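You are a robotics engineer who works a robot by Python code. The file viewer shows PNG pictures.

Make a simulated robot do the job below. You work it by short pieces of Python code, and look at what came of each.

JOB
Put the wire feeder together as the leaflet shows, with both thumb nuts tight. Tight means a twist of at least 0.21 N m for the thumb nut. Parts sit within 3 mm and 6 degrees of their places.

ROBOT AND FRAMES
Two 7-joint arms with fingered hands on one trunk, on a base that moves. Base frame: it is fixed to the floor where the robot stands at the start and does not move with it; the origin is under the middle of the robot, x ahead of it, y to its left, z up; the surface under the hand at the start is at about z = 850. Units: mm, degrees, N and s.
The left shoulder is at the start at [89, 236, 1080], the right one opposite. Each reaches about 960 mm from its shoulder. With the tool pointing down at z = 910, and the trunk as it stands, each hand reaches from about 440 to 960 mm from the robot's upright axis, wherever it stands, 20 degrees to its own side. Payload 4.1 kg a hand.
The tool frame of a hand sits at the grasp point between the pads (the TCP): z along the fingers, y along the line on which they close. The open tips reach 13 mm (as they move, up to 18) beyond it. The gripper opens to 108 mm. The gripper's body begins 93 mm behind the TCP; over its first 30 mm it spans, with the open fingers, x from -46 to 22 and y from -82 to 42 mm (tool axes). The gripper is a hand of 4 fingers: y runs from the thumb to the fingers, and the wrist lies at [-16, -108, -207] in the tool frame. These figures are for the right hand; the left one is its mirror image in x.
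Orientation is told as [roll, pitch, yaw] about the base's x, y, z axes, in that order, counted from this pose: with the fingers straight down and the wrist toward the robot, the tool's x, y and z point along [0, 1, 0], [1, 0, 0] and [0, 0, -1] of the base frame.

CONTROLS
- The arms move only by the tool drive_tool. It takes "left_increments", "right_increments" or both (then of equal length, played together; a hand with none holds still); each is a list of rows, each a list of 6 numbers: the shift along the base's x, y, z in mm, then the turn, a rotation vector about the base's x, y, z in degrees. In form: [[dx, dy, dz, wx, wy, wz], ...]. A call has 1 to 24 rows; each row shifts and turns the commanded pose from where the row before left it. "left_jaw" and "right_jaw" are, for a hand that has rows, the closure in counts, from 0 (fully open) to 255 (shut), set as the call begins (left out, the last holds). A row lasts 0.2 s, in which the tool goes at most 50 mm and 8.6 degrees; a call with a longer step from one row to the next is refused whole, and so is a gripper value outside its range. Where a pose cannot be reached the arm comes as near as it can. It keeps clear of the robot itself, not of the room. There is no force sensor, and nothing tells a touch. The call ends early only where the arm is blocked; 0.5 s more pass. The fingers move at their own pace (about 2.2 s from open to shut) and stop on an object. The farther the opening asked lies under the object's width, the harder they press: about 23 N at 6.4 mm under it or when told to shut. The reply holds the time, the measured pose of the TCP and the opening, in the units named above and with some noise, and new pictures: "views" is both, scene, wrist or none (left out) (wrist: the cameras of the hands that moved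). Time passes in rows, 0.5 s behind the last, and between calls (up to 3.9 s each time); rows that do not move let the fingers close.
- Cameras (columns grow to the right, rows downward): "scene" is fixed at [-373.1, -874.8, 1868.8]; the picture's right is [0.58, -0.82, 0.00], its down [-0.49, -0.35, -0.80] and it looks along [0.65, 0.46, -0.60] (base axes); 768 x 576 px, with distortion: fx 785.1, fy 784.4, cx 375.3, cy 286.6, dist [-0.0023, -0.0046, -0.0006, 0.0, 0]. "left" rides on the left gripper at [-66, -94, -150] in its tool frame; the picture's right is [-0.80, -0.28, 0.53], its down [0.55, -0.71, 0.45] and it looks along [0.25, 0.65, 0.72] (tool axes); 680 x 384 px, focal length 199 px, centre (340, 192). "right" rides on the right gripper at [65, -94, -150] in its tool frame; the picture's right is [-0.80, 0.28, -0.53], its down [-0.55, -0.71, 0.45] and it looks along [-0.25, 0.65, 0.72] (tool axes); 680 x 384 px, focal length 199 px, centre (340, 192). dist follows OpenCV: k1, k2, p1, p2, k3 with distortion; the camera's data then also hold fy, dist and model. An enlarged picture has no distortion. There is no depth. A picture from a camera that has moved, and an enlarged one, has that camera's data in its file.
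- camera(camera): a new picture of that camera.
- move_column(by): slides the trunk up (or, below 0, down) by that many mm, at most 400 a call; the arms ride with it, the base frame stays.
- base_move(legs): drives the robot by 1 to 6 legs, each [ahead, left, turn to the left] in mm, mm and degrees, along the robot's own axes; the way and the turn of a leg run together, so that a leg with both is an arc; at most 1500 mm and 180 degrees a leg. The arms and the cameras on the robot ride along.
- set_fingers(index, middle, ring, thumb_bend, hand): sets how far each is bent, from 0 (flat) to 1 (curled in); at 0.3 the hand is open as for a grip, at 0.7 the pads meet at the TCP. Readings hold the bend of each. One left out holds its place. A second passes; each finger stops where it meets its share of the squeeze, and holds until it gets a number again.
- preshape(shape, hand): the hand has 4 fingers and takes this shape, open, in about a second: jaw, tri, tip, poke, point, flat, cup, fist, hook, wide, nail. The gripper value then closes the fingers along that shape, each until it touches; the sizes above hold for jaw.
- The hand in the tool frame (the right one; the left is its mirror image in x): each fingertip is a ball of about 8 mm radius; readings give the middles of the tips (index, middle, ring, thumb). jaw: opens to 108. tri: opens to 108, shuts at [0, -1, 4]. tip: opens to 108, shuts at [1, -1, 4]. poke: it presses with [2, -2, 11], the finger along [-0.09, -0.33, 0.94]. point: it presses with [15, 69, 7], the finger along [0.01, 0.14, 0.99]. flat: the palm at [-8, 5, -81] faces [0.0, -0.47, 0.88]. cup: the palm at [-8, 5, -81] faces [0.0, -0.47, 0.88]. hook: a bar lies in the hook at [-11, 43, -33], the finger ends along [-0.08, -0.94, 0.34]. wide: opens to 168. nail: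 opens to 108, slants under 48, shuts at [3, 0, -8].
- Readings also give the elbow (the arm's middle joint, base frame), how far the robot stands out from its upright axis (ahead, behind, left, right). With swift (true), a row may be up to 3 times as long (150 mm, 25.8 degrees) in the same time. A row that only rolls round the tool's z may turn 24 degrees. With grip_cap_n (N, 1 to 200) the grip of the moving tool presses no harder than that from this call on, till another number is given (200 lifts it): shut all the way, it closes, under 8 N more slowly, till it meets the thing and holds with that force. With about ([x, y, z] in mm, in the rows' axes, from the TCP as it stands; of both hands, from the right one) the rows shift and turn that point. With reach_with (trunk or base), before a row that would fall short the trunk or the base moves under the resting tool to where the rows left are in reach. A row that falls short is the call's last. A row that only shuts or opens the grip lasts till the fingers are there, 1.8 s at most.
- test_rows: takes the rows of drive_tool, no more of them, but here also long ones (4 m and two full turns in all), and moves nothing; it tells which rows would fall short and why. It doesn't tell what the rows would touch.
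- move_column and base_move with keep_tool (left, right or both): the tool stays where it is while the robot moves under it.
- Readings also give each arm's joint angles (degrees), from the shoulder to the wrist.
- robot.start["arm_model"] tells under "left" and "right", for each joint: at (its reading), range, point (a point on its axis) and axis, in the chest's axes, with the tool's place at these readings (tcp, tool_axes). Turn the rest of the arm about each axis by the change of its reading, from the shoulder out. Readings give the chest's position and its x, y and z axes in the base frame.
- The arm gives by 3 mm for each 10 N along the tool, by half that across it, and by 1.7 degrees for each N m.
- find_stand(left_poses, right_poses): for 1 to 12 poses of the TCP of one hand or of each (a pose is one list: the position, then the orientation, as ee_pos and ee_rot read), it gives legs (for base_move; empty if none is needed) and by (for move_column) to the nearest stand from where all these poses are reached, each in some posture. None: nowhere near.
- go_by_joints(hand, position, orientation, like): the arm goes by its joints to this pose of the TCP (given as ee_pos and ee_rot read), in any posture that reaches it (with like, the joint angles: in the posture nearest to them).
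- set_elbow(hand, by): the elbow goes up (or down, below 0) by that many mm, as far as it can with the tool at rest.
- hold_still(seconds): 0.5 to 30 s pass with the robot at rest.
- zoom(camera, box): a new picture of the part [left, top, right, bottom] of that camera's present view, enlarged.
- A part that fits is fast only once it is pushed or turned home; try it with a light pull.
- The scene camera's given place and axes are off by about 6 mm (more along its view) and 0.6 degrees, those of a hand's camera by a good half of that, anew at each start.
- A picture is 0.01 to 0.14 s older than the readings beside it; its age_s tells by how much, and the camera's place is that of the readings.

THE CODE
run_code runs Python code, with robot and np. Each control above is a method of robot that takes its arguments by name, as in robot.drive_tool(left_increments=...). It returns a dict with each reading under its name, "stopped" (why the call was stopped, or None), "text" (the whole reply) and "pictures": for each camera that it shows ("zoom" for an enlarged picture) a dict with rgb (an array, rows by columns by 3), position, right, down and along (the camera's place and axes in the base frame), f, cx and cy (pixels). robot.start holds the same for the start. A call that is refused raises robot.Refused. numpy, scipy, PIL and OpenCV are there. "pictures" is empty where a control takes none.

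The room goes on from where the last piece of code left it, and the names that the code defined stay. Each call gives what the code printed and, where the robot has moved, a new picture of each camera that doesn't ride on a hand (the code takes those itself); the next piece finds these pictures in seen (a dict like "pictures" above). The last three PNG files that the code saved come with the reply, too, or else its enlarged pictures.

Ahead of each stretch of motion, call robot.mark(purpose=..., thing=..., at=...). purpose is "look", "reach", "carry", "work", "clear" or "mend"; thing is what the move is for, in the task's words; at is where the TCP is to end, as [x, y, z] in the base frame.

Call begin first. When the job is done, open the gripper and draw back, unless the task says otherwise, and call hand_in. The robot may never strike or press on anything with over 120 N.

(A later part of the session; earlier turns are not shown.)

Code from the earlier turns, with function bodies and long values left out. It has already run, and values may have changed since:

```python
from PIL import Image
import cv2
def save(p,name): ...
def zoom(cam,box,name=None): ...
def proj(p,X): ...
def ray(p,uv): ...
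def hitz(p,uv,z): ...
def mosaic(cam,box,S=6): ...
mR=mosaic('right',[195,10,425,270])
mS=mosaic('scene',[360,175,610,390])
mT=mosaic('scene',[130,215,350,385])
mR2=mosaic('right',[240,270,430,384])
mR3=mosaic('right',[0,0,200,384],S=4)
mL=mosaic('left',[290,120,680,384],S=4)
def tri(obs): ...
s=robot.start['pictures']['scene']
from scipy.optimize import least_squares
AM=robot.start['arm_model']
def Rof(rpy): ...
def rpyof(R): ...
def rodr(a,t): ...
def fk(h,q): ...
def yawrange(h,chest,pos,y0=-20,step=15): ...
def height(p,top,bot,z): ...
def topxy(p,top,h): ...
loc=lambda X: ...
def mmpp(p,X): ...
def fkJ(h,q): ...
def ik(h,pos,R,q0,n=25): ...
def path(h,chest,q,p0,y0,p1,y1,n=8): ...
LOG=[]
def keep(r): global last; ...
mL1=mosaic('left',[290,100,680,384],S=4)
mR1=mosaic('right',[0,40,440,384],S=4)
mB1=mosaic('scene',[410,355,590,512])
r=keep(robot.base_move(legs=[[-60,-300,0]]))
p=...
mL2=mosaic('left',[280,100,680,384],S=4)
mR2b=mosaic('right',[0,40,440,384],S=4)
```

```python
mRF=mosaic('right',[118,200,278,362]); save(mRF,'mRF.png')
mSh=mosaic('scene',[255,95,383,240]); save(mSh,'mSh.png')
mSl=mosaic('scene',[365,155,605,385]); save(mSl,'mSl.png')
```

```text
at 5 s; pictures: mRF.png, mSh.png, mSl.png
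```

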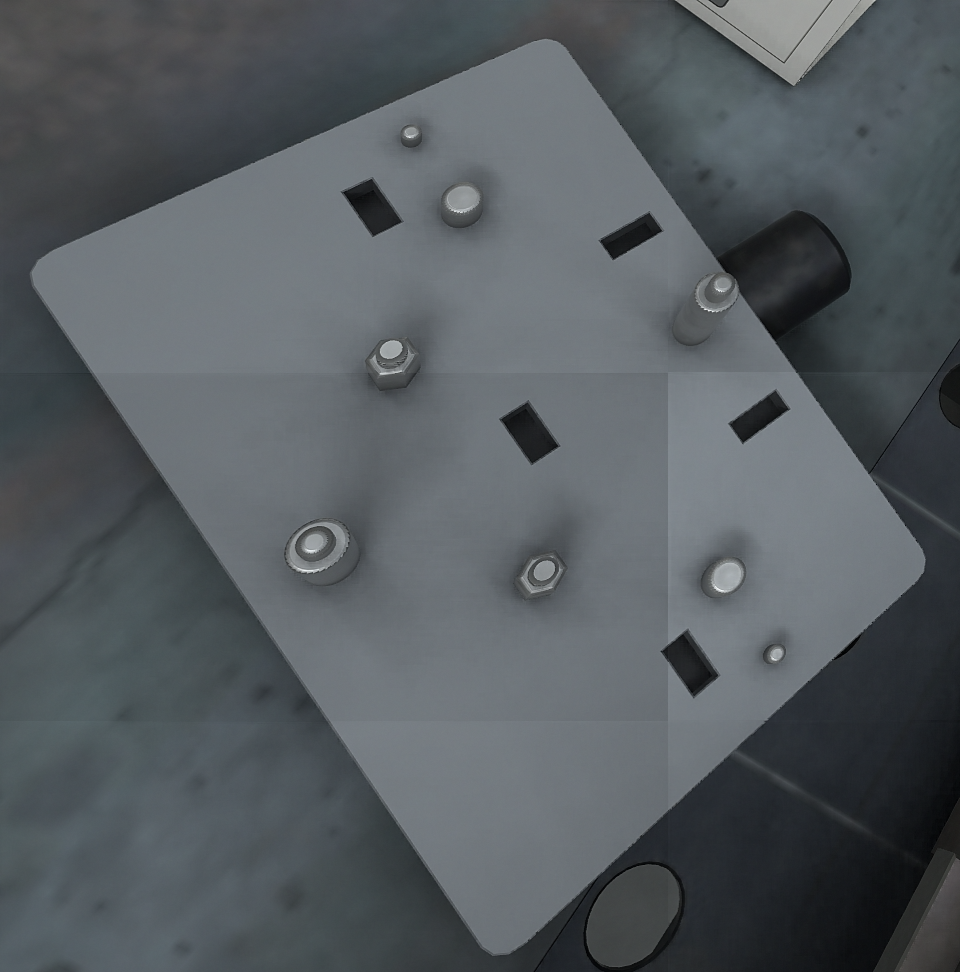

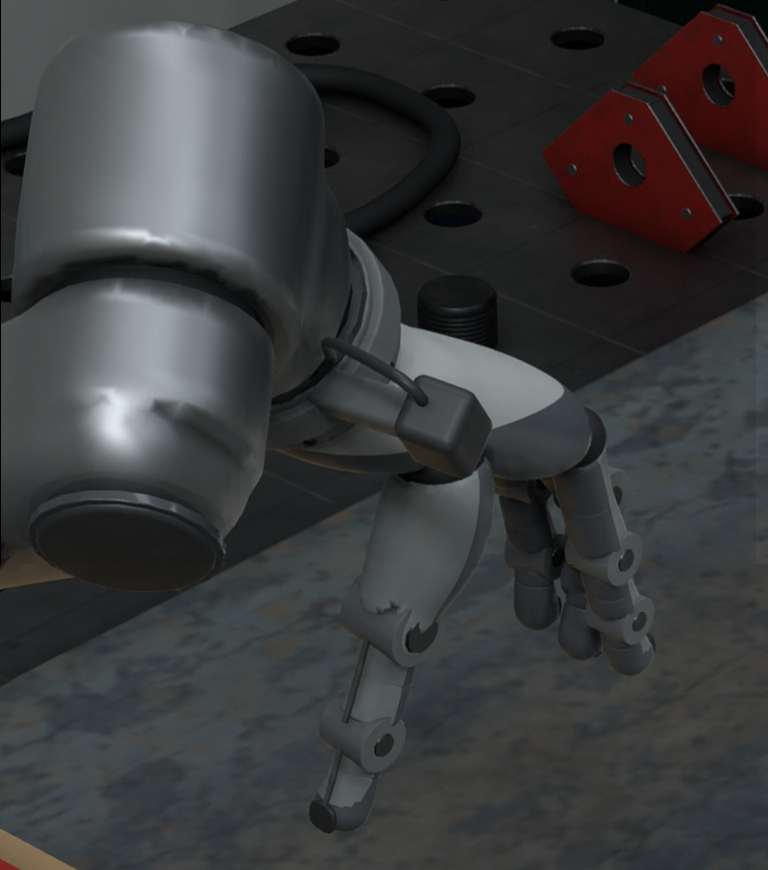

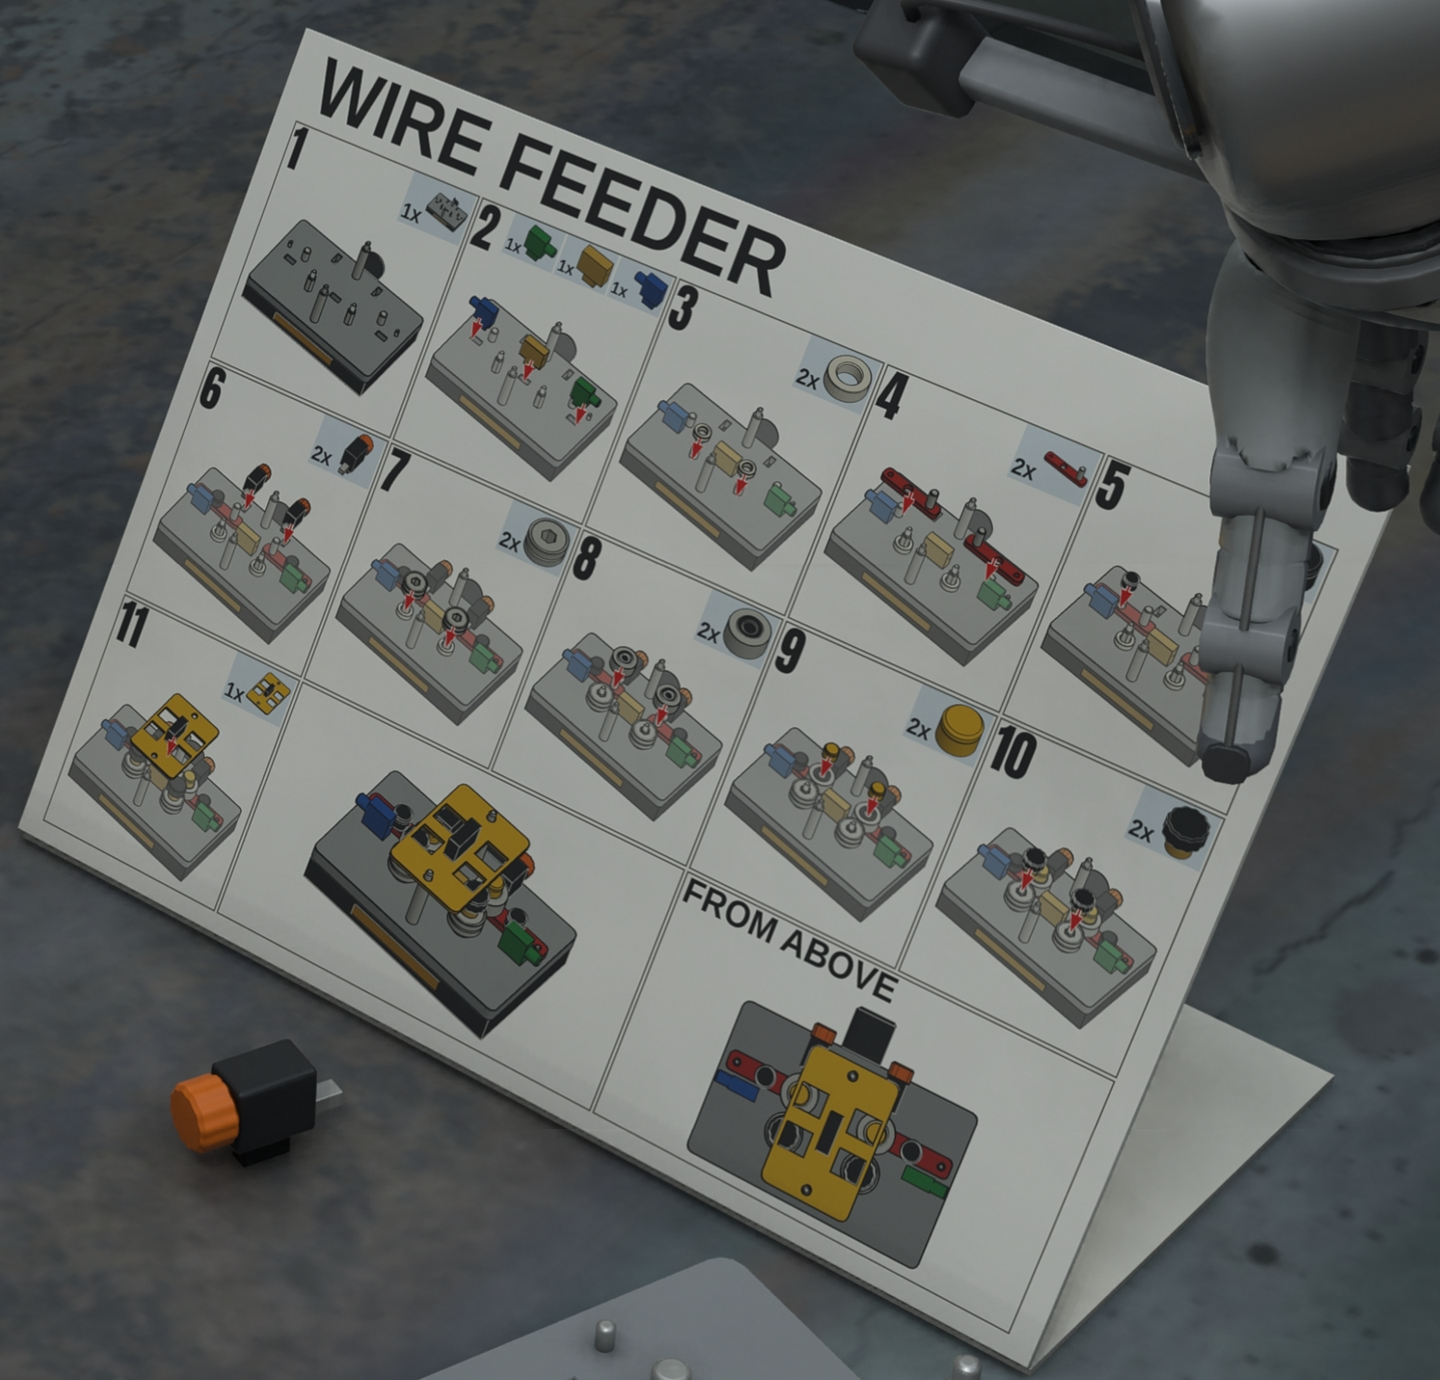

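```python
def camR(p):
    U,_,Vt=np.linalg.svd(np.array([p['right'],p['down'],p['along']]).T);return U@Vt
def rv(v): return cv2.Rodrigues(np.asarray(v,float))[0]
def setpose(p,R,C):
    q=dict(p);q['right'],q['down'],q['along']=R[:,0],R[:,1],R[:,2];q['position']=np.array(C);return q
V={'mT':(mT,'S'),'mB1':(mB1,'S'),'mSl':(mSl,'S'),'mS':(mS,'S'),'mL':(mL,'L0'),'mL1':(mL1,'L1'),'mL2':(mL2,'L2'),'mR':(mR,'R0'),'mR2':(mR2,'R0'),'mR3':(mR3,'R0'),'mR1':(mR1,'R1'),'mR2b':(mR2b,'R2'),'mRF':(mRF,'R2')}
OBS=[]
def add(view,d):
    for k,uv in d.items():
        if isinstance(uv,list):
            for i,w in enumerate(uv):
                if w is not None: OBS.append((view,k+str(i),w))
        else: OBS.append((view,k,uv))
add('mB1',dict(sb=[(279,189),(304,177),(341,215),(317,227)],sc=[(474,394),(500,381),(541,425),(515,437)],sg=[(689,622),(716,608),(761,656),(735,670)],stl=[(547,246),(600,223),(618,241),(566,265)],str=[(731,430),(784,405),(804,425),(751,451)],hexL=(371,253),hexR=(553,445),pivL=(401,169),pivR=(752,526),pinL=(336,126),pinR=(826,627),postF=(356,311),postB=(698,163)))
add('mRF',dict(sb=[(341,192),(373,177),(403,222),(372,237)],sc=[(499,420),(529,400),(560,446),(532,465)],sg=[(661,655),(688,629),(719,674),(694,698)],stl=[(598,240),(649,211),(663,230),(613,260)],str=[(728,423),(776,389),(790,408),(743,444)],hexL=(391,349),hexR=(544,570),pivL=(462,198),pivR=(728,574),pinL=(411,131),pinR=(777,653),postF=(314,541),postB=(722,284)))
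add('mR1',dict(sb=[(1137,1117),(1152,1102),(1171,1130),(1156,1146)],sc=[(1240,1261),(1253,1243),(1272,1269),(1260,1287)],str=[(1349,1233),(1370,1206),(1378,1221),(1358,1248)],hexL=(1210,1245),pivL=(1208,1117),pinL=(1169,1071),postB=(1380,1180),pivR=(1378,1349),LB=(813,610),LT=(1066,213),F1=(1048,274),F2=(830,613),gA=(351,442),gB=(565,585),ta=[(275,639),(296,653),(241,682),(219,668)],tb=[(382,703),(402,716),(351,748),(329,735)],bc2=(302,358),bc1=(139,415),yc2=(71,542),sp2=(166,809)))
add('mR2',dict(sb=[(443,304),None,(505,330),(484,359)],sc=[(646,585),(665,550),(706,607),(689,642)],stl=[(672,311),(706,259),(722,281),(690,335)],str=[(836,532),(864,473),(881,497),(854,557)],pivL=(579,303),hexL=(612,566),postB=(931,427)))
add('mL2',dict(sb=[(1449,409),(1430,383),(1536,370),(1557,398)],pivL=(1568,294),pinL=(1383,333),LB=(388,504),LT=(69,49),RB=(1276,92),F1=(124,91),F2=(395,488),gB=(279,669),ta=[(239,874),(254,868),(264,914),(248,921)],tc=[(154,1056),(186,1049),(191,1076),(159,1083)],sp2=(346,1027)))
add('mSl',dict(LB=(19,830),LT=(306,28),RB=(1028,1370),F1=(296,121),F2=(44,820)));add('mS',dict(RT=(1441,346)))
add('mR',dict(LB=(66,902),LT=(581,51),F1=(542,185),F2=(101,906)))
add('mR2b',dict(LB=(412,271),RB=(1001,697),RT=(1269,351),F2=(430,271),gB=(62,171)))
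add('mT',dict(gA=(892,290),gB=(1116,414),ta=[(843,489),(860,500),(817,526),(800,514)],tb=[(942,548),(959,559),(916,585),(899,574)],tc=[(584,495),(619,518),(597,532),(562,509)],bc2=(841,214),bc1=(720,283),yc2=(685,394),yc1=(602,344),sp2=(782,616)))
add('mL',dict(gA=(507,395),gB=(920,209),ta=[(932,604),(982,588),(1057,682),(1003,697)],tb=[(1194,523),(1254,504),(1360,602),(1293,619)],tc=[(816,1012),(921,993)],yc2=(648,738),yc1=(475,787),bc1=(408,579),bc2=(346,408)))
add('mL1',dict(gA=(593,592),gB=(877,482),LB=(954,282),F2=(975,258),ta=[(882,749),(912,741),(956,801),(923,809)],tb=[(1041,704),(1076,694),(1128,757),(1089,766)],tc=[(807,1004),(873,991),(893,1028),(827,1041)],yc2=(700,834),yc1=(583,866),bc1=(525,720),bc2=(470,593),sp2=(1228,947)))
add('mR3',dict(gA=(203,367),gB=(498,573),ta=[(78,611),(107,630),(19,663)],tb=[(231,707),(259,726),(180,763),(148,744)],bc2=(138,254)))
def BA():
    pts=sorted({o[1] for o in OBS}); poses=sorted({v[1] for v in V.values()})
    X0=np.array([tri([(V[v][0],uv) for v,k,uv in OBS if k==n])[0] for n in pts])
    pi={n:i for i,n in enumerate(pts)}
    def views(x):
        out={}
        for n,(p,ps) in V.items():
            m=x[6*'SLR'.index(ps[0]):][:6]; e=x[18+6*poses.index(ps):][:6]
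            R=camR(p); out[n]=setpose(p,R@rv(np.radians(m[3:]+e[3:])),p['position']+R@(m[:3]+e[:3]))
        return out
    byv={n:(np.array([pi[k] for v,k,uv in OBS if v==n]),np.array([uv for v,k,uv in OBS if v==n],float)) for n in V}
    n0=18+6*len(poses)
    def f(x):
        vw=views(x);X=x[n0:].reshape(-1,3)
        r=[(np.atleast_2d(proj(vw[n],X[i]))-uv).ravel() for n,(i,uv) in byv.items()]
        r=[np.concatenate(r)];r[0]=np.sign(r[0])*np.sqrt(4*np.log1p(r[0]**2/4))
        r.append(x[:6]/[6,6,10,.5,.5,.5]);r.append(x[6:18]/([3,3,3,.35,.35,.35]*2))
        for j,ps in enumerate(poses): r.append(x[18+6*j:][:6]/([.01]*6 if ps=='S' else [1,1,1,.12,.12,.12]))
        return np.concatenate(r)
    s_=least_squares(f,np.r_[np.zeros(n0),X0.ravel()],x_scale='jac',max_nfev=60)
    x=s_.x;X=x[n0:].reshape(-1,3);vw=views(x)
    for n,(i,uv) in byv.items():
        e=np.linalg.norm(np.atleast_2d(proj(vw[n],X[i]))-uv,axis=1);print(n,round(np.sqrt((e**2).mean()),2),[(pts[a],round(b,1)) for a,b in zip(i,e) if b>2.5])
    print(np.round(x[:n0].reshape(-1,6),2).tolist(),poses)
    return vw,dict(zip(pts,X)),x
VW,PT,xba=BA()
O=np.mean([PT[f'{a}{i}'] for a in('sb','sg','sc') for i in range(4)],0)
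uu=np.mean([PT[f'sg{i}']-PT[f'sb{i}'] for i in range(4)],0);uu[2]=0;uu/=np.linalg.norm(uu);vv=np.array([-uu[1],uu[0],0])
print(O,np.degrees(np.arctan2(vv[1],vv[0])))
for k,X in PT.items():
    if k[0] in 'sph' and k!='sp2': print(k,np.array([(X-O)@uu,(X-O)@vv,X[2]-O[2]]),end='; ')
    else: print(k,X,end='; ')
```

```text
mT 1.08 []
mB1 0.48 []
mSl 0.62 []
mS 0.02 []
mL 0.69 []
mL1 1.12 [('tc1', np.float64(2.7))]
mL2 1.06 [('F1', np.float64(3.0))]
mR 0.99 []
mR2 0.57 []
mR3 0.64 []
mR1 1.25 [('sb3', np.float64(2.5)), ('str2', np.float64(2.9))]
mR2b 0.62 []
mRF 0.6 []
[[-1.45, 0.41, -5.74, 0.44, 0.24, -0.02], [0.31, -0.53, 1.39, 0.08, -0.06, 0.05], [0.12, 0.01, -0.94, -0.22, 0.17, -0.14], [-0.04, 0.34, -1.1, -0.04, 0.03, 0.09], [0.26, -0.01, 0.71, 0.05, -0.02, -0.06], [-0.19, -0.39, 0.55, 0.0, -0.01, -0.02], [-0.47, -0.0, 0.33, 0.05, -0.03, 0.05], [0.58, -0.1, -0.59, -0.02, 0.05, -0.0], [-0.1, 0.11, 0.15, -0.05, 0.0, -0.07], [-0.0, 0.0, -0.0, 0.0, 0.0, -0.0]] ['L0', 'L1', 'L2', 'R0', 'R1', 'R2', 'S']
[ 500.3 -507.3  898.9] -24.869777362363422
F1 [ 850.  -112.3 1093. ]; F2 [720.7 -97.9 864.7]; LB [718.6 -87.9 857.6]; LT [ 867.5 -104.4 1119.1]; RB [ 672.4 -507.   857.9]; RT [ 823.8 -523.4 1117.8]; bc1 [631.8 171.  883.9]; bc2 [691.4 164.2 884.5]; gA [666.2 117.  883.2]; gB [653.7   1.5 882.8]; hexL [-42.2 -20.1  34.9]; hexR [ 41.8 -20.   34.6]; pinL [-112.5   20.     8.3]; pinR [111.9  20.2   8.7]; pivL [-80.6  20.   16.7]; pivR [79.2 20.7 16.2]; postB [-0.3 58.2 67.1]; postF [ -0.3 -58.   67.5]; sb0 [-106.    -4.6   -0.5]; sb1 [-106.1    4.8   -0.3]; sb2 [-86.7   4.5   0.6]; sb3 [-86.6  -4.8   0.2]; sc0 [-9.5 -4.8 -0.1]; sc1 [-9.8  4.9  0.1]; sc2 [9.5 4.7 0. ]; sc3 [ 9.7 -4.6  0.2]; sg0 [87.5 -5.3  0.9]; sg1 [86.6  4.8 -0.2]; sg2 [105.4   4.8  -0.6]; sg3 [105.9  -4.4  -0.3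]; sp2 [503.1  25.8 878.3]; stl0 [-46.8  49.3   0. ]; stl1 [-46.7  68.9   0.1]; stl2 [-38.   68.9   0.1]; stl3 [-37.6  49.4   0.1]; str0 [37.3 49.8 -0.2]; str1 [37.5 68.9  0.2]; str2 [46.5 68.7  0.4]; str3 [46.6 49.6 -0.1]; ta0 [575.9  63.6 870.3]; ta1 [574.6  53.7 870.8]; ta2 [554.8  55.7 870.6]; ta3 [555.9  65.7 870.5]; tb0 [570.4  13.7 870.1]; tb1 [569.2   3.7 870.6]; tb2 [549.1   6.  870.6]; tb3 [550.4  16.1 870.4]; tc0 [520.3 135.2 870.6]; tc1 [518.1 115.4 870.7]; tc2 [508.1 116.3 870.2]; tc3 [510.4 136.  870. ]; yc1 [578.3 178.8 884.1]; yc2 [573.5 134.3 883. ];
at 5 s; pictures: none, as the robot has not moved
```

```python
SR=camR(VW['mT']);SC=VW['mT']['position']
def scv(p): return setpose(p,SR,SC)
s2=scv(s)
A=hitz(s2,(566,530),870);d=np.array([np.cos(np.radians(-6.3)),np.sin(np.radians(-6.3)),0]);nrm=np.array([-d[1],d[0],0]);print(A)
for uv in [(574,490),(640,414),(660,400),(690,368),(742,255),(768,228)]:
    r_=ray(s2,uv);print(uv,SC+r_*((A-SC)@nrm)/(r_@nrm))
chest=np.array([-55.,-297,1216])
MR=dict(t=np.array([65,-94,-150.]),R=camR(dict(right=[-0.797,0.2836,-0.5332],down=[-0.5498,-0.7061,0.4462],along=[-0.2501,0.6488,0.7187])))
FO=O.copy()
def FW(u,v,z): return FO+u*uu+v*vv+np.array([0,0,z])
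fe=np.array([FW(u,v,z) for u in(-120,0,120) for v in(-60,70) for z in(0,80)])
def segray(a,b):
    P=a+np.linspace(0,1,8)[:,None]*(b-a);D=fe-SC;D/=np.linalg.norm(D,axis=1)[:,None]
    return np.linalg.norm(np.cross((P-SC)[:,None],D[None]),axis=2).min()
rgR=np.array(AM['right']['range']);qR=np.array(last['right_joint angles'])
def cost(q,verbose=False):
    P,R,pts=fk('right',q);P=P+chest;pts=pts+chest
    C=P+R@MR['t'];Rc=R@MR['R'];X=(fe-C)@Rc;uv=199*X[:,:2]/np.maximum(X[:,2:],1)+[340,192]
    hp=np.array([P+R@np.array(a) for a in[(25,78,12),(-51,78,12),(0,-70,12),(65,-94,-150),(0,0,-140),(-16,-108,-207)]])
    occ=min(segray(pts[1],pts[3]),segray(pts[3],pts[5]),segray(pts[5],P))
    dv=FO-C;el=np.degrees(np.arctan2(-dv[2],np.hypot(*dv[:2])));az=np.degrees(np.arctan2(dv[1],dv[0]))
    h=lambda x:np.maximum(x,0)
    hu=(hp-FO)@uu
    r=np.r_[h(20-uv[:,0]),h(uv[:,0]-290),h(15-uv[:,1]),h(uv[:,1]-369),h(1030-hp[:,2])*2,h(hp[:,0]-700),h(250-hu),h(90-occ)*2,(el-30)*1.5,(az-72)*1.0,np.linalg.norm(dv)*.15,h(np.abs(q-rgR.mean(1))-(rgR[:,1]-rgR[:,0])/2+15)*3,(q-qR)*.12,h(1050-pts[3,2]),h(-1000-pts[3,1])]
    if verbose:print('q',q,'P',P,'rpy',rpyof(R),'C',C,'el,az',el,az,'occ',occ,'elbow',pts[3],'wrist',pts[5],'uv',uv.min(0),uv.max(0),'hu',hu,'hz',hp[:,2])
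    return r
rng=np.random.default_rng(0);sol=[]
for i in range(12):
    s_=least_squares(cost,np.clip(qR+rng.normal(0,45,7)*(i>0),rgR[:,0]+1,rgR[:,1]-1),bounds=(rgR[:,0],rgR[:,1]),max_nfev=80);sol.append((s_.cost,s_.x))
sol.sort(key=lambda a:a[0])
for c,q in sol[:5]:print(round(c));cost(q,True)
```

```text
[ 392.9 -689.8  870. ]
(574, 490) [ 387.1 -689.2  968.6]
(640, 414) [ 594.8 -712.1  963. ]
(660, 400) [ 683.5 -721.9  928.3]
(690, 368) [ 812.5 -736.2  913. ]
(742, 255) [ 915.9 -747.6 1107. ]
(768, 228) [1045.5 -761.9 1101.2]
2591
q [ -16.4   61.    32.5  106.6  -92.6   52.3 -157.4] P [ 442.6 -785.  1053.1] rpy [ 39.4 -12.2 -21.1] C [ 309.7 -782.  1186.8] el,az 40.73372961185717 55.2372650909544 occ 118.70848978520578 elbow [ -43.9 -877.6 1049.8] wrist [ 262.6 -869.8 1176.5] uv [ 18.4 205.6] [254.  370.8] hu [244.4 302.3 273.1 329.4 366.4 428.7] hz [1076.  1028.9 1029.2 1186.8 1158.8 1176.7]
2661
q [ -3.7  77.5 -13.6  82.1   3.  101.6 -39.4] P [ 390.  -768.7 1142.1] rpy [-117.3    8.   138.5] C [ 404.4 -919.4 1029.8] el,az 17.189432553690555 76.89503365123542 occ 89.10143209910548 elbow [  27.4 -908.4 1125.7] wrist [ 352.  -990.4 1077.3] uv [19.3 13.9] [230.2 154.6] hu [240.9 271.6 292.9 414.3 405.3 500.6] hz [1114.8 1181.7 1157.3 1029.8 1078.5 1077.1]
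2740
q [  96.5  126.1 -126.2  119.6  -86.2   -1.  -135.6] P [ 415.7 -760.6 1054.3] rpy [ 42.1 -12.3 -30.1] C [ 281.4 -743.3 1185.5] el,az 41.67577554662026 47.15545440830312 occ 88.50756595323254 elbow [ -65.6 -891.2 1320.7] wrist [ 222.3 -822.8 1170.5] uv [ 16.6 223.4] [267.3 370.7] hu [245.6 302.8 251.3 306.2 356.9 403.1] hz [1078.6 1028.8 1030.6 1185.5 1155.7 1170.7]
2827
q [ 108.2  126.5 -119.6  120.1  -91.7   39.4 -158. ] P [ 373.4 -774.8 1043.8] rpy [ 6.8 -2.8 -5.4] C [ 276.9 -718.6 1195.7] el,az 43.988638703288544 43.40609506215394 occ 88.84345709611688 elbow [ -59.7 -894.8 1309.3] wrist [ 252.2 -804.  1241.9] uv [16.9 22.5] [260.1 207.6] hu [245.2 316.2 317.8 285.7 313.9 373.3] hz [1038.6 1029.6 1028.5 1195.7 1182.6 1242. ]
2852
q [  -7.7   97.5  -20.2   84.  -136.3  -69.8 -120.8] P [ 447.1 -794.1 1098.1] rpy [ 17.7 -69.5  29.7] C [ 278.1 -871.9 1067. ] el,az 21.48671311031394 58.63951314249972 occ 89.85680397651869 elbow [  26.8 -917.6 1253. ] wrist [ 296.7 -970.3 1064. ] uv [ 18.2 237.2] [225.7 370.1] hu [241.6 265.9 291.7 424.2 409.1 505.6] hz [1169.9 1161.8 1028.6 1067.  1144.8 1064.2]
at 5 s; pictures: none, as the robot has not moved
```

```python
def cost2(q):
    r=cost(q);n=len(r)
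    r[-12]*=3; r[-11]*=3   # elevation, azimuth
    return r
sol2=[]
for c,q in sol[:8]:
    s_=least_squares(cost2,q,bounds=(rgR[:,0],rgR[:,1]),max_nfev=150);sol2.append((s_.cost,s_.x))
sol2.sort(key=lambda a:a[0])
for c,q in sol2[:5]:print(round(c));cost(q,True)
print(qR)
```

```text
2591
q [ -16.4   61.    32.5  106.6  -92.6   52.3 -157.4] P [ 442.6 -785.  1053.1] rpy [ 39.4 -12.2 -21.1] C [ 309.7 -782.  1186.8] el,az 40.73372199069542 55.237250138097615 occ 118.70845992776847 elbow [ -43.9 -877.6 1049.8] wrist [ 262.6 -869.8 1176.5] uv [ 18.4 205.6] [254.  370.8] hu [244.4 302.3 273.1 329.4 366.4 428.7] hz [1076.  1028.9 1029.2 1186.8 1158.8 1176.7]
2671
q [ -5.3  77.1 -11.6  83.    2.9 100.2 -38. ] P [ 389.2 -769.  1142.7] rpy [-116.7    7.1  137.7] C [ 399.  -919.7 1029.8] el,az 17.130215324646446 76.20347004636274 occ 89.17712631510715 elbow [  21.4 -908.1 1123.7] wrist [ 346.4 -989.9 1078.1] uv [19.3 14. ] [229.1 155.2] hu [240.6 270.6 294.6 416.8 405.8 502.5] hz [1116.2 1183.6 1156.7 1029.8 1080.3 1077.9]
2740
q [  96.5  126.1 -126.2  119.6  -86.2   -1.  -135.6] P [ 415.7 -760.6 1054.3] rpy [ 42.1 -12.3 -30.1] C [ 281.4 -743.3 1185.5] el,az 41.67577554662026 47.15545440830312 occ 88.50756595323254 elbow [ -65.6 -891.2 1320.7] wrist [ 222.3 -822.8 1170.5] uv [ 16.6 223.4] [267.3 370.7] hu [245.6 302.8 251.3 306.2 356.9 403.1] hz [1078.6 1028.8 1030.6 1185.5 1155.7 1170.7]
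2827
q [ 108.2  126.5 -119.6  120.1  -91.7   39.4 -158. ] P [ 373.4 -774.8 1043.8] rpy [ 6.8 -2.8 -5.4] C [ 276.9 -718.6 1195.7] el,az 43.98863941317571 43.40608998039073 occ 88.84344665287281 elbow [ -59.7 -894.8 1309.3] wrist [ 252.2 -804.  1241.9] uv [16.9 22.5] [260.1 207.6] hu [245.2 316.2 317.8 285.7 313.9 373.3] hz [1038.6 1029.6 1028.5 1195.7 1182.6 1242. ]
2852
q [  -7.7   97.5  -20.2   84.  -136.3  -69.8 -120.8] P [ 447.1 -794.1 1098.1] rpy [ 17.7 -69.5  29.7] C [ 278.1 -871.8 1067. ] el,az 21.486663998020845 58.63787600160111 occ 89.85669037574735 elbow [  26.8 -917.6 1253. ] wrist [ 296.6 -970.2 1064. ] uv [ 18.2 237.2] [225.7 370.1] hu [241.6 265.9 291.7 424.2 409.1 505.6] hz [1169.9 1161.8 1028.6 1067.  1144.8 1064.2]
[  75.    75.6  -30.   100.1 -100.7   98.3 -142.2]
at 5 s; pictures: none, as the robot has not moved
```

```python
def cost2(q):
    r=cost(q)
    r[-19]*=3; r[-18]*=3
    return r
sol2=[]
for c,q in sol[:8]:
    s_=least_squares(cost2,q,bounds=(rgR[:,0],rgR[:,1]),max_nfev=150);sol2.append((s_.cost,s_.x))
sol2.sort(key=lambda a:a[0])
for c,q in sol2[:5]:print(round(c));cost(q,True)
```

```text
3057
q [-10.   98.6 -16.3  88.8   9.7 100.4 -50. ] P [ 378.5 -755.5 1202.8] rpy [-108.9   17.3  141.9] C [ 400.1 -926.3 1125.8] el,az 27.77445575174643 76.54776471593175 occ 88.49700070418953 elbow [  25.  -916.6 1262. ] wrist [ 347.7 -987.  1185.7] uv [18.8 14.7] [215.5 159.6] hu [241.8 260.8 280.5 422.3 408.5 499.3] hz [1160.8 1229.4 1227.4 1125.8 1159.6 1185.5]
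3264
q [ -15.1  100.3   -5.    85.8 -150.9  -46.   -93.1] P [ 486.8 -826.  1086.1] rpy [ 32.1 -46.9   8.6] C [ 310.3 -877.6 1127.9] el,az 28.827197607264093 62.83647720848305 occ 86.27867230975802 elbow [  22.3 -914.5 1277.3] wrist [ 311.8 -977.5 1121.1] uv [ 17.6 214.8] [204.8 372.2] hu [243.7 281.2 311.8 415.8 404.6 505.7] hz [1145.2 1117.6 1028.1 1127.9 1167.2 1121.3]
3915
q [  -6.9   61.6   29.1   85.1  -70.5   64.9 -160. ] P [ 457.9 -833.4 1081.5] rpy [ 61.1   4.1 -20.5] C [ 343.7 -897.3 1217.2] el,az 37.13929078304845 68.11845189862808 occ 148.77024558358121 elbow [   4.4 -880.3 1047.4] wrist [ 296.2 -974.7 1174.8] uv [157.6 256.8] [295.1 374.5] hu [285.2 322.1 308.5 419.8 435.5 509.8] hz [1092.  1025.6 1080.7 1217.2 1149.  1175. ]
4504
q [ 104.8  123.4 -133.5  104.4 -151.7  -28.6  -64.1] P [ 415.4 -814.4 1054.5] rpy [ 58.1 -16.6 -22.9] C [ 260.9 -850.2 1156.5] el,az 31.6341102161377 55.07495092653681 occ 82.93757507711996 elbow [ -45.3 -897.5 1312.6] wrist [ 223.1 -933.2 1115.3] uv [110.9 247.6] [275.8 378.7] hu [288.5 328.  306.4 411.8 433.9 503. ] hz [1091.1 1029.2 1028.5 1156.5 1125.4 1115.5]
4850
q [ 116.3  129.8 -133.3   95.   -52.2   39.7 -158.5] P [ 403.3 -890.8 1084.7] rpy [ 43.   12.2 -37.4] C [ 322.8 -898.3 1255.1] el,az 39.67920724679675 65.58444923360175 occ 99.57161122403413 elbow [ -73.3 -894.8 1281.8] wrist [ 249.9 -966.1 1244.7] uv [ 18.8 265.4] [224.2 372.4] hu [379.8 431.7 365.6 429.3 486.6 521.6] hz [1076.4 1025.7 1090.9 1255.1 1184.8 1244.8]
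at 5 s; pictures: none, as the robot has not moved
```

```python
qp=sol2[1][1]
for t in np.linspace(0,1,7):
    P,R,pts=fk('right',qR*(1-t)+qp*t);print(P+chest,rpyof(R),pts[3]+chest,pts[5]+chest)
P,R,pts=fk('right',qp);P=P+chest
robot.mark(purpose='clear',thing='right arm out of the way, its camera facing the wire feeder',at=P.round().tolist())
r=keep(robot.go_by_joints(hand='right',position=P.tolist(),orientation=rpyof(R).tolist(),like=qp.tolist()));print(r['text'])
save(robot.camera(camera='right')['pictures']['right'],'right.png')
```

```text
[ 517.7 -598.8 1270. ] [-0.1 -0.2  0.1] [ 245.  -843.  1299.6] [ 408.7 -614.9 1476.5]
[ 601.7 -652.9 1233.7] [ 13.3 -13.4 -12.6] [ 206.9 -871.5 1259.9] [ 440.4 -682.  1400.9]
[ 649.6 -728.  1207.7] [ 24.3 -25.7 -23.4] [ 161.4 -893.  1236.2] [ 448.  -749.6 1324.7]
[ 657.3 -795.7 1188. ] [ 32.4 -37.2 -28.8] [ 114.8 -907.3 1228.6] [ 433.7 -815.1 1254.7]
[ 630.5 -834.1 1166.2] [ 36.  -46.7 -25. ] [  73.2 -914.9 1235.5] [ 402.1 -876.  1195.9]
[ 574.2 -839.8 1132.3] [ 33.8 -50.9 -10.6] [  41.3 -916.8 1253.3] [ 359.3 -930.5 1151.2]
[ 486.8 -826.  1086.1] [ 32.1 -46.9   8.6] [  22.3 -914.5 1277.3] [ 311.8 -977.5 1121.1]
time_s: 9.4
left_ee_pos: [587.6, -113.6, 1129.9]
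left_ee_rot: [0.1, 0.1, 0.3]
left_opening: 107.4
left_shape: jaw
left_bend: [0.3, 0.3, 0.3, 0.3]
left_fingertips: [[-9.1, 60.8, 3.9], [9.4, 61.1, 4.6], [28.0, 61.9, 0.3], [6.9, -61.5, 2.0]]
left_joint angles: [62.7, 48.9, -37.0, 120.3, 53.0, -104.4, 65.0]
left_elbow: [341.1, 160.4, 1156.4]
right_ee_pos: [486.7, -824.4, 1087.3]
right_ee_rot: [32.3, -46.9, 8.5]
right_opening: 107.9
right_shape: jaw
right_bend: [0.3, 0.3, 0.3, 0.3]
right_fingertips: [[8.7, 61.4, 3.9], [-9.2, 62.6, 4.1], [-28.5, 61.8, -0.2], [-6.9, -60.7, 2.7]]
right_joint angles: [-20.0, 102.9, -3.1, 85.7, -145.7, -47.9, -96.3]
right_elbow: [28.3, -910.8, 1287.9]
trunk travel left (down, up): [-723.0, 217.0]
robot x, y, heading: [-60.4, -294.1, 0.4]
stands out: [730.0, 289.0, 530.0, 762.0]
chest position: [-55.0, -296.8, 1213.2]
chest axes: [[1.0, 0.0058, -0.0032], [-0.0058, 1.0, 0.0014], [0.0032, -0.0014, 1.0]]
at 9 s; pictures: scene, right.png
```

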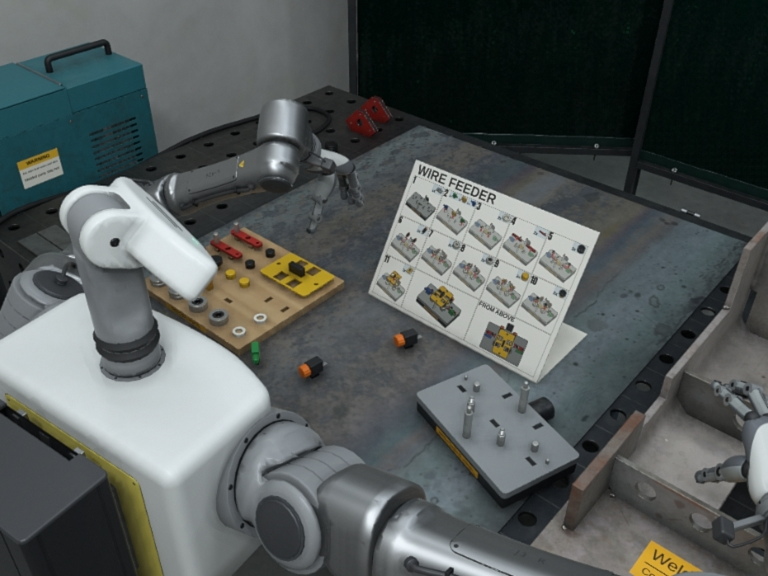

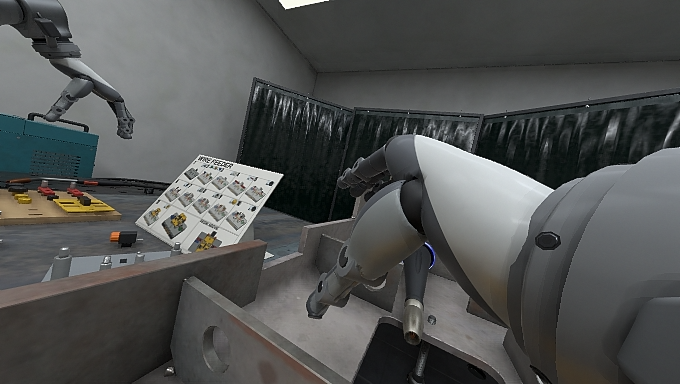

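```python
def corr(p,cam):
    m=xba[6*'SLR'.index(cam):][:6];R=camR(p)
    return setpose(p,R@rv(np.radians(m[3:])),p['position']+R@m[:3])
pr=corr(robot.camera(camera='right')['pictures']['right'],'R');print(pr['position'])
X,e=tri([(pr,(258,240)),(s2,(636,412))]);print(X,e)
r_=ray(pr,(0,290));print(pr['position']+r_*((X-pr['position'])@nrm)/(r_@nrm))
for n,Q in dict(pinR=FW(112,20,0),pivR=FW(80,20,0),slot=FW(105,-5,0),hexR=FW(42,-20,0),postF=FW(0,-58,67)).items():
    a=(X-Q)@nrm/((pr['position']-Q)@nrm);print(n,proj(pr,Q),'camera z needed',Q[2]+(X[2]+2-Q[2])/a)
print(fk('right',last['right_joint angles'])[2][[3,5]]+chest)
```

```text
[ 309.6 -876.3 1128.6]
[ 513.5 -719.7 1039.5] [0. 0.]
[ 352.5 -702.  1040.5]
pinR [142.5 333. ] camera z needed 1302.7078471918344
pivR [141.7 316.8] camera z needed 1240.5635424816803
slot [111.9 337.4] camera z needed 1268.5927567026613
hexR [ 98.2 309. ] camera z needed 1185.4947645758214
postF [ 66.  249.8] camera z needed 1100.4665284234986
[[  22.  -911.4 1293.6]
 [ 304.2 -978.2 1127. ]]
at 9 s; pictures: none, as the robot has not moved
```

```python
XP=X.copy()
print('rib',tri([(pr,(188,279)),(s2,(615,459))]))
print('thumb',np.array(last['right_ee_pos'])+Rof(last['right_ee_rot'])@np.array(last['right_fingertips'][3]))
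qR=np.array(last['right_joint angles']);h=lambda x:np.maximum(x,0)
def cost3(q,verbose=False):
    P,R,pts=fk('right',q);P=P+chest;pts=pts+chest
    C=P+R@MR['t'];Rc=R@MR['R'];X=(fe-C)@Rc;uv=199*X[:,:2]/np.maximum(X[:,2:],1)+[340,192]
    hp=np.array([P+R@np.array(a) for a in[(25,78,12),(-51,78,12),(0,-70,12),(65,-94,-150),(0,0,-140),(-16,-108,-207)]])
    occ=min(segray(pts[1],pts[3]),segray(pts[3],pts[5]),segray(pts[5],P))
    dv=FO-C;el=np.degrees(np.arctan2(-dv[2],np.hypot(*dv[:2])));az=np.degrees(np.arctan2(dv[1],dv[0]))
    Q=FW(120,25,0);a=(XP-Q)@nrm/((C-Q)@nrm);zc=Q[2]+a*(C[2]-Q[2])
    r=np.r_[h(20-uv[:,0]),h(uv[:,0]-285),h(15-uv[:,1]),h(uv[:,1]-369),h(1110-hp[:,2])*2,h(hp[:,0]-680),h(hp[:,1]+725),h(90-occ)*3,(el-30)*1.5,(az-75)*3.0,np.linalg.norm(dv)*.2,h(1055-zc)*3,h(np.abs(q-rgR.mean(1))-(rgR[:,1]-rgR[:,0])/2+15)*3,(q-qR)*.4]
    if verbose:print('q',q,'P',P,'rpy',rpyof(R),'C',C,'el,az,d',el,az,np.linalg.norm(dv),'occ',occ,'elbow',pts[3],'wrist',pts[5],'uv',uv.min(0),uv.max(0),'hy',hp[:,1],'hz',hp[:,2],zc)
    return r
s_=least_squares(cost3,qR,bounds=(rgR[:,0],rgR[:,1]),max_nfev=200);cost3(s_.x,True);qp=s_.x
zoom('scene',[620,360,768,560],'z1.png');zoom('right',[230,230,420,380],'z2.png')
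```

```text
rib (array([ 427.7, -725.3, 1023.4]), array([2.1, 2.1]))
thumb [ 450.6 -834.2 1038.9]
q [ -56.   101.6   49.9  104.9 -164.   -27.9  -92.4] P [ 481.9 -734.2 1155.5] rpy [  6.5 -47.5  31.5] C [ 304.6 -787.  1191.9] el,az,d 40.641340773762494 55.02029124725787 449.89601476314476 occ 84.7856986335066 elbow [  -7.3 -906.1 1316.4] wrist [ 312.1 -884.5 1213.5] uv [  7.4 203. ] [220.4 403.5] hy [-680.8 -741.9 -753.2 -787.  -801.3 -884.3] hz [1206.9 1201.1 1095.9 1191.9 1249.5 1213.7] 1043.9268058404568
at 9 s; pictures: z1.png, z2.png
```

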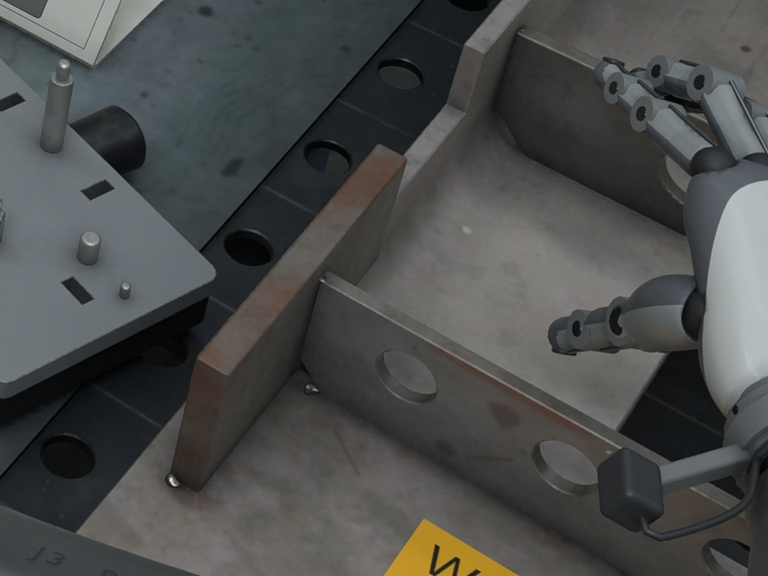

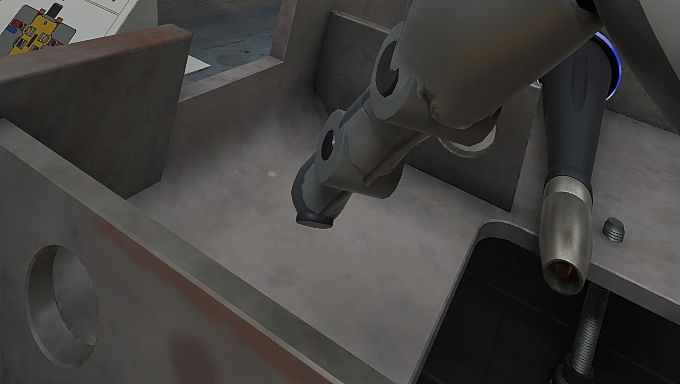

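```python
def cost4(q):
    r=cost3(q);r[-7:]*=.5;r[-17]*=1.7;return r
sol=[]
for i in range(8):
    s_=least_squares(cost4,np.clip(qR+rng.normal(0,30,7)*(i>0),rgR[:,0]+1,rgR[:,1]-1),bounds=(rgR[:,0],rgR[:,1]),max_nfev=150);sol.append((s_.cost,s_.x))
sol.sort(key=lambda a:a[0])
for c,q in sol[:6]:print(round(c));cost3(q,True)
```

```text
5946
q [  17.9   74.5   12.2   92.5  -94.9   74.9 -160.2] P [ 521.1 -765.6 1129. ] rpy [22.1 -3.9 -6.9] C [ 417.4 -749.3 1285.7] el,az,d 56.5195773707988 71.08340434136939 463.7505935148213 occ 87.56862950502394 elbow [ 108.6 -900.4 1140.7] wrist [ 390.1 -843.4 1306.8] uv [ 18.1 182.7] [241.6 374.4] hy [-747.6 -817.7 -752.8 -749.3 -816.9 -843.2] hz [1132.7 1104.1 1113.2 1285.7 1258.4 1307. ] 1164.9340535178899
12907
q [ -53.2  103.7   46.6  101.3 -164.   -30.9  -89.3] P [ 490.8 -741.5 1157.6] rpy [  9.8 -46.5  29.9] C [ 315.5 -797.7 1198.7] el,az,d 41.05368488849772 57.52838205142055 456.4617404651735 occ 77.44783816181815 elbow [   5.6 -904.6 1322. ] wrist [ 325.  -895.6 1217.5] uv [  7.  207.9] [216.9 408.2] hy [-688.9 -749.2 -759.4 -797.7 -812.  -895.4] hz [1209.  1200.2 1098.7 1198.7 1252.5 1217.7] 1039.8028612317355
13622
q [ -52.8  104.3   42.2  100.1 -164.   -34.2  -61.7] P [ 471.4 -735.8 1141.7] rpy [ 44.9 -32.7   4.7] C [ 315.6 -808.6 1218.9] el,az,d 42.163386945510325 58.48346694013401 476.80483786061865 occ 76.32427517237284 elbow [   8.6 -904.5 1321.9] wrist [ 320.7 -906.2 1197.1] uv [176.4 249.6] [298.2 428.9] hy [-704.7 -756.  -731.8 -808.6 -838.6 -906.1] hz [1191.6 1146.5 1096.7 1218.9 1225.2 1197.3] 1041.1096969359742
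14714
q [  90.   124.9  -99.7  114.9 -159.3  -21.4  -95. ] P [ 453.2 -769.3 1163.7] rpy [  8.1 -45.8  19.5] C [ 270.5 -788.  1206.2] el,az,d 40.266483971233555 50.691217999232364 475.4606666268874 occ 76.20599375413143 elbow [ -55.1 -888.2 1343. ] wrist [ 260.1 -885.4 1227.4] uv [  9.  193.8] [206.8 388.8] hy [-724.3 -792.7 -781.2 -788.  -821.  -885.2] hz [1213.7 1206.3 1105.2 1206.2 1260.3 1227.6] 1047.0478485049855
417204
q [  11.6   54.5  -32.4   83.8 -135.5  -72.8 -158. ] P [ 512.8 -597.7 1017.4] rpy [ 170.3  -74.4 -132.5] C [ 374.9 -615.9  890. ] el,az,d -3.0581242174979533 40.89663723351977 166.1293434100184 occ 14.507229936963745 elbow [ 105.4 -834.1  993.1] wrist [ 383.9 -710.2  857.5] uv [-123.5  107.8] [420.9 442.7] hy [-586.5 -646.2 -576.8 -615.9 -679.7 -710.2] hz [1096.8 1093.4  953.1  890.   980.3  857.8] 110861792.26086561
3026387
q [ -64.8  141.1   38.9  102.2 -119.6   28.1 -106.1] P [ 521.8 -709.   944.6] rpy [-6.6 -2.1 -3.2] C [ 427.4 -621.7 1082.5] el,az,d 53.53256441154835 57.47264653720452 228.28155984523897 occ 15.167640732662726 elbow [ 208.9 -802.4 1392.6] wrist [ 406.5 -694.7 1147.8] uv [-1788.3 -1133.8] [297.  456.3] hy [-690.  -765.3 -706.5 -621.7 -692.6 -694.5] hz [ 932.7  941.5  930.  1082.5 1083.6 1147.9] 1894335475.9652445
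at 9 s; pictures: none, as the robot has not moved
```

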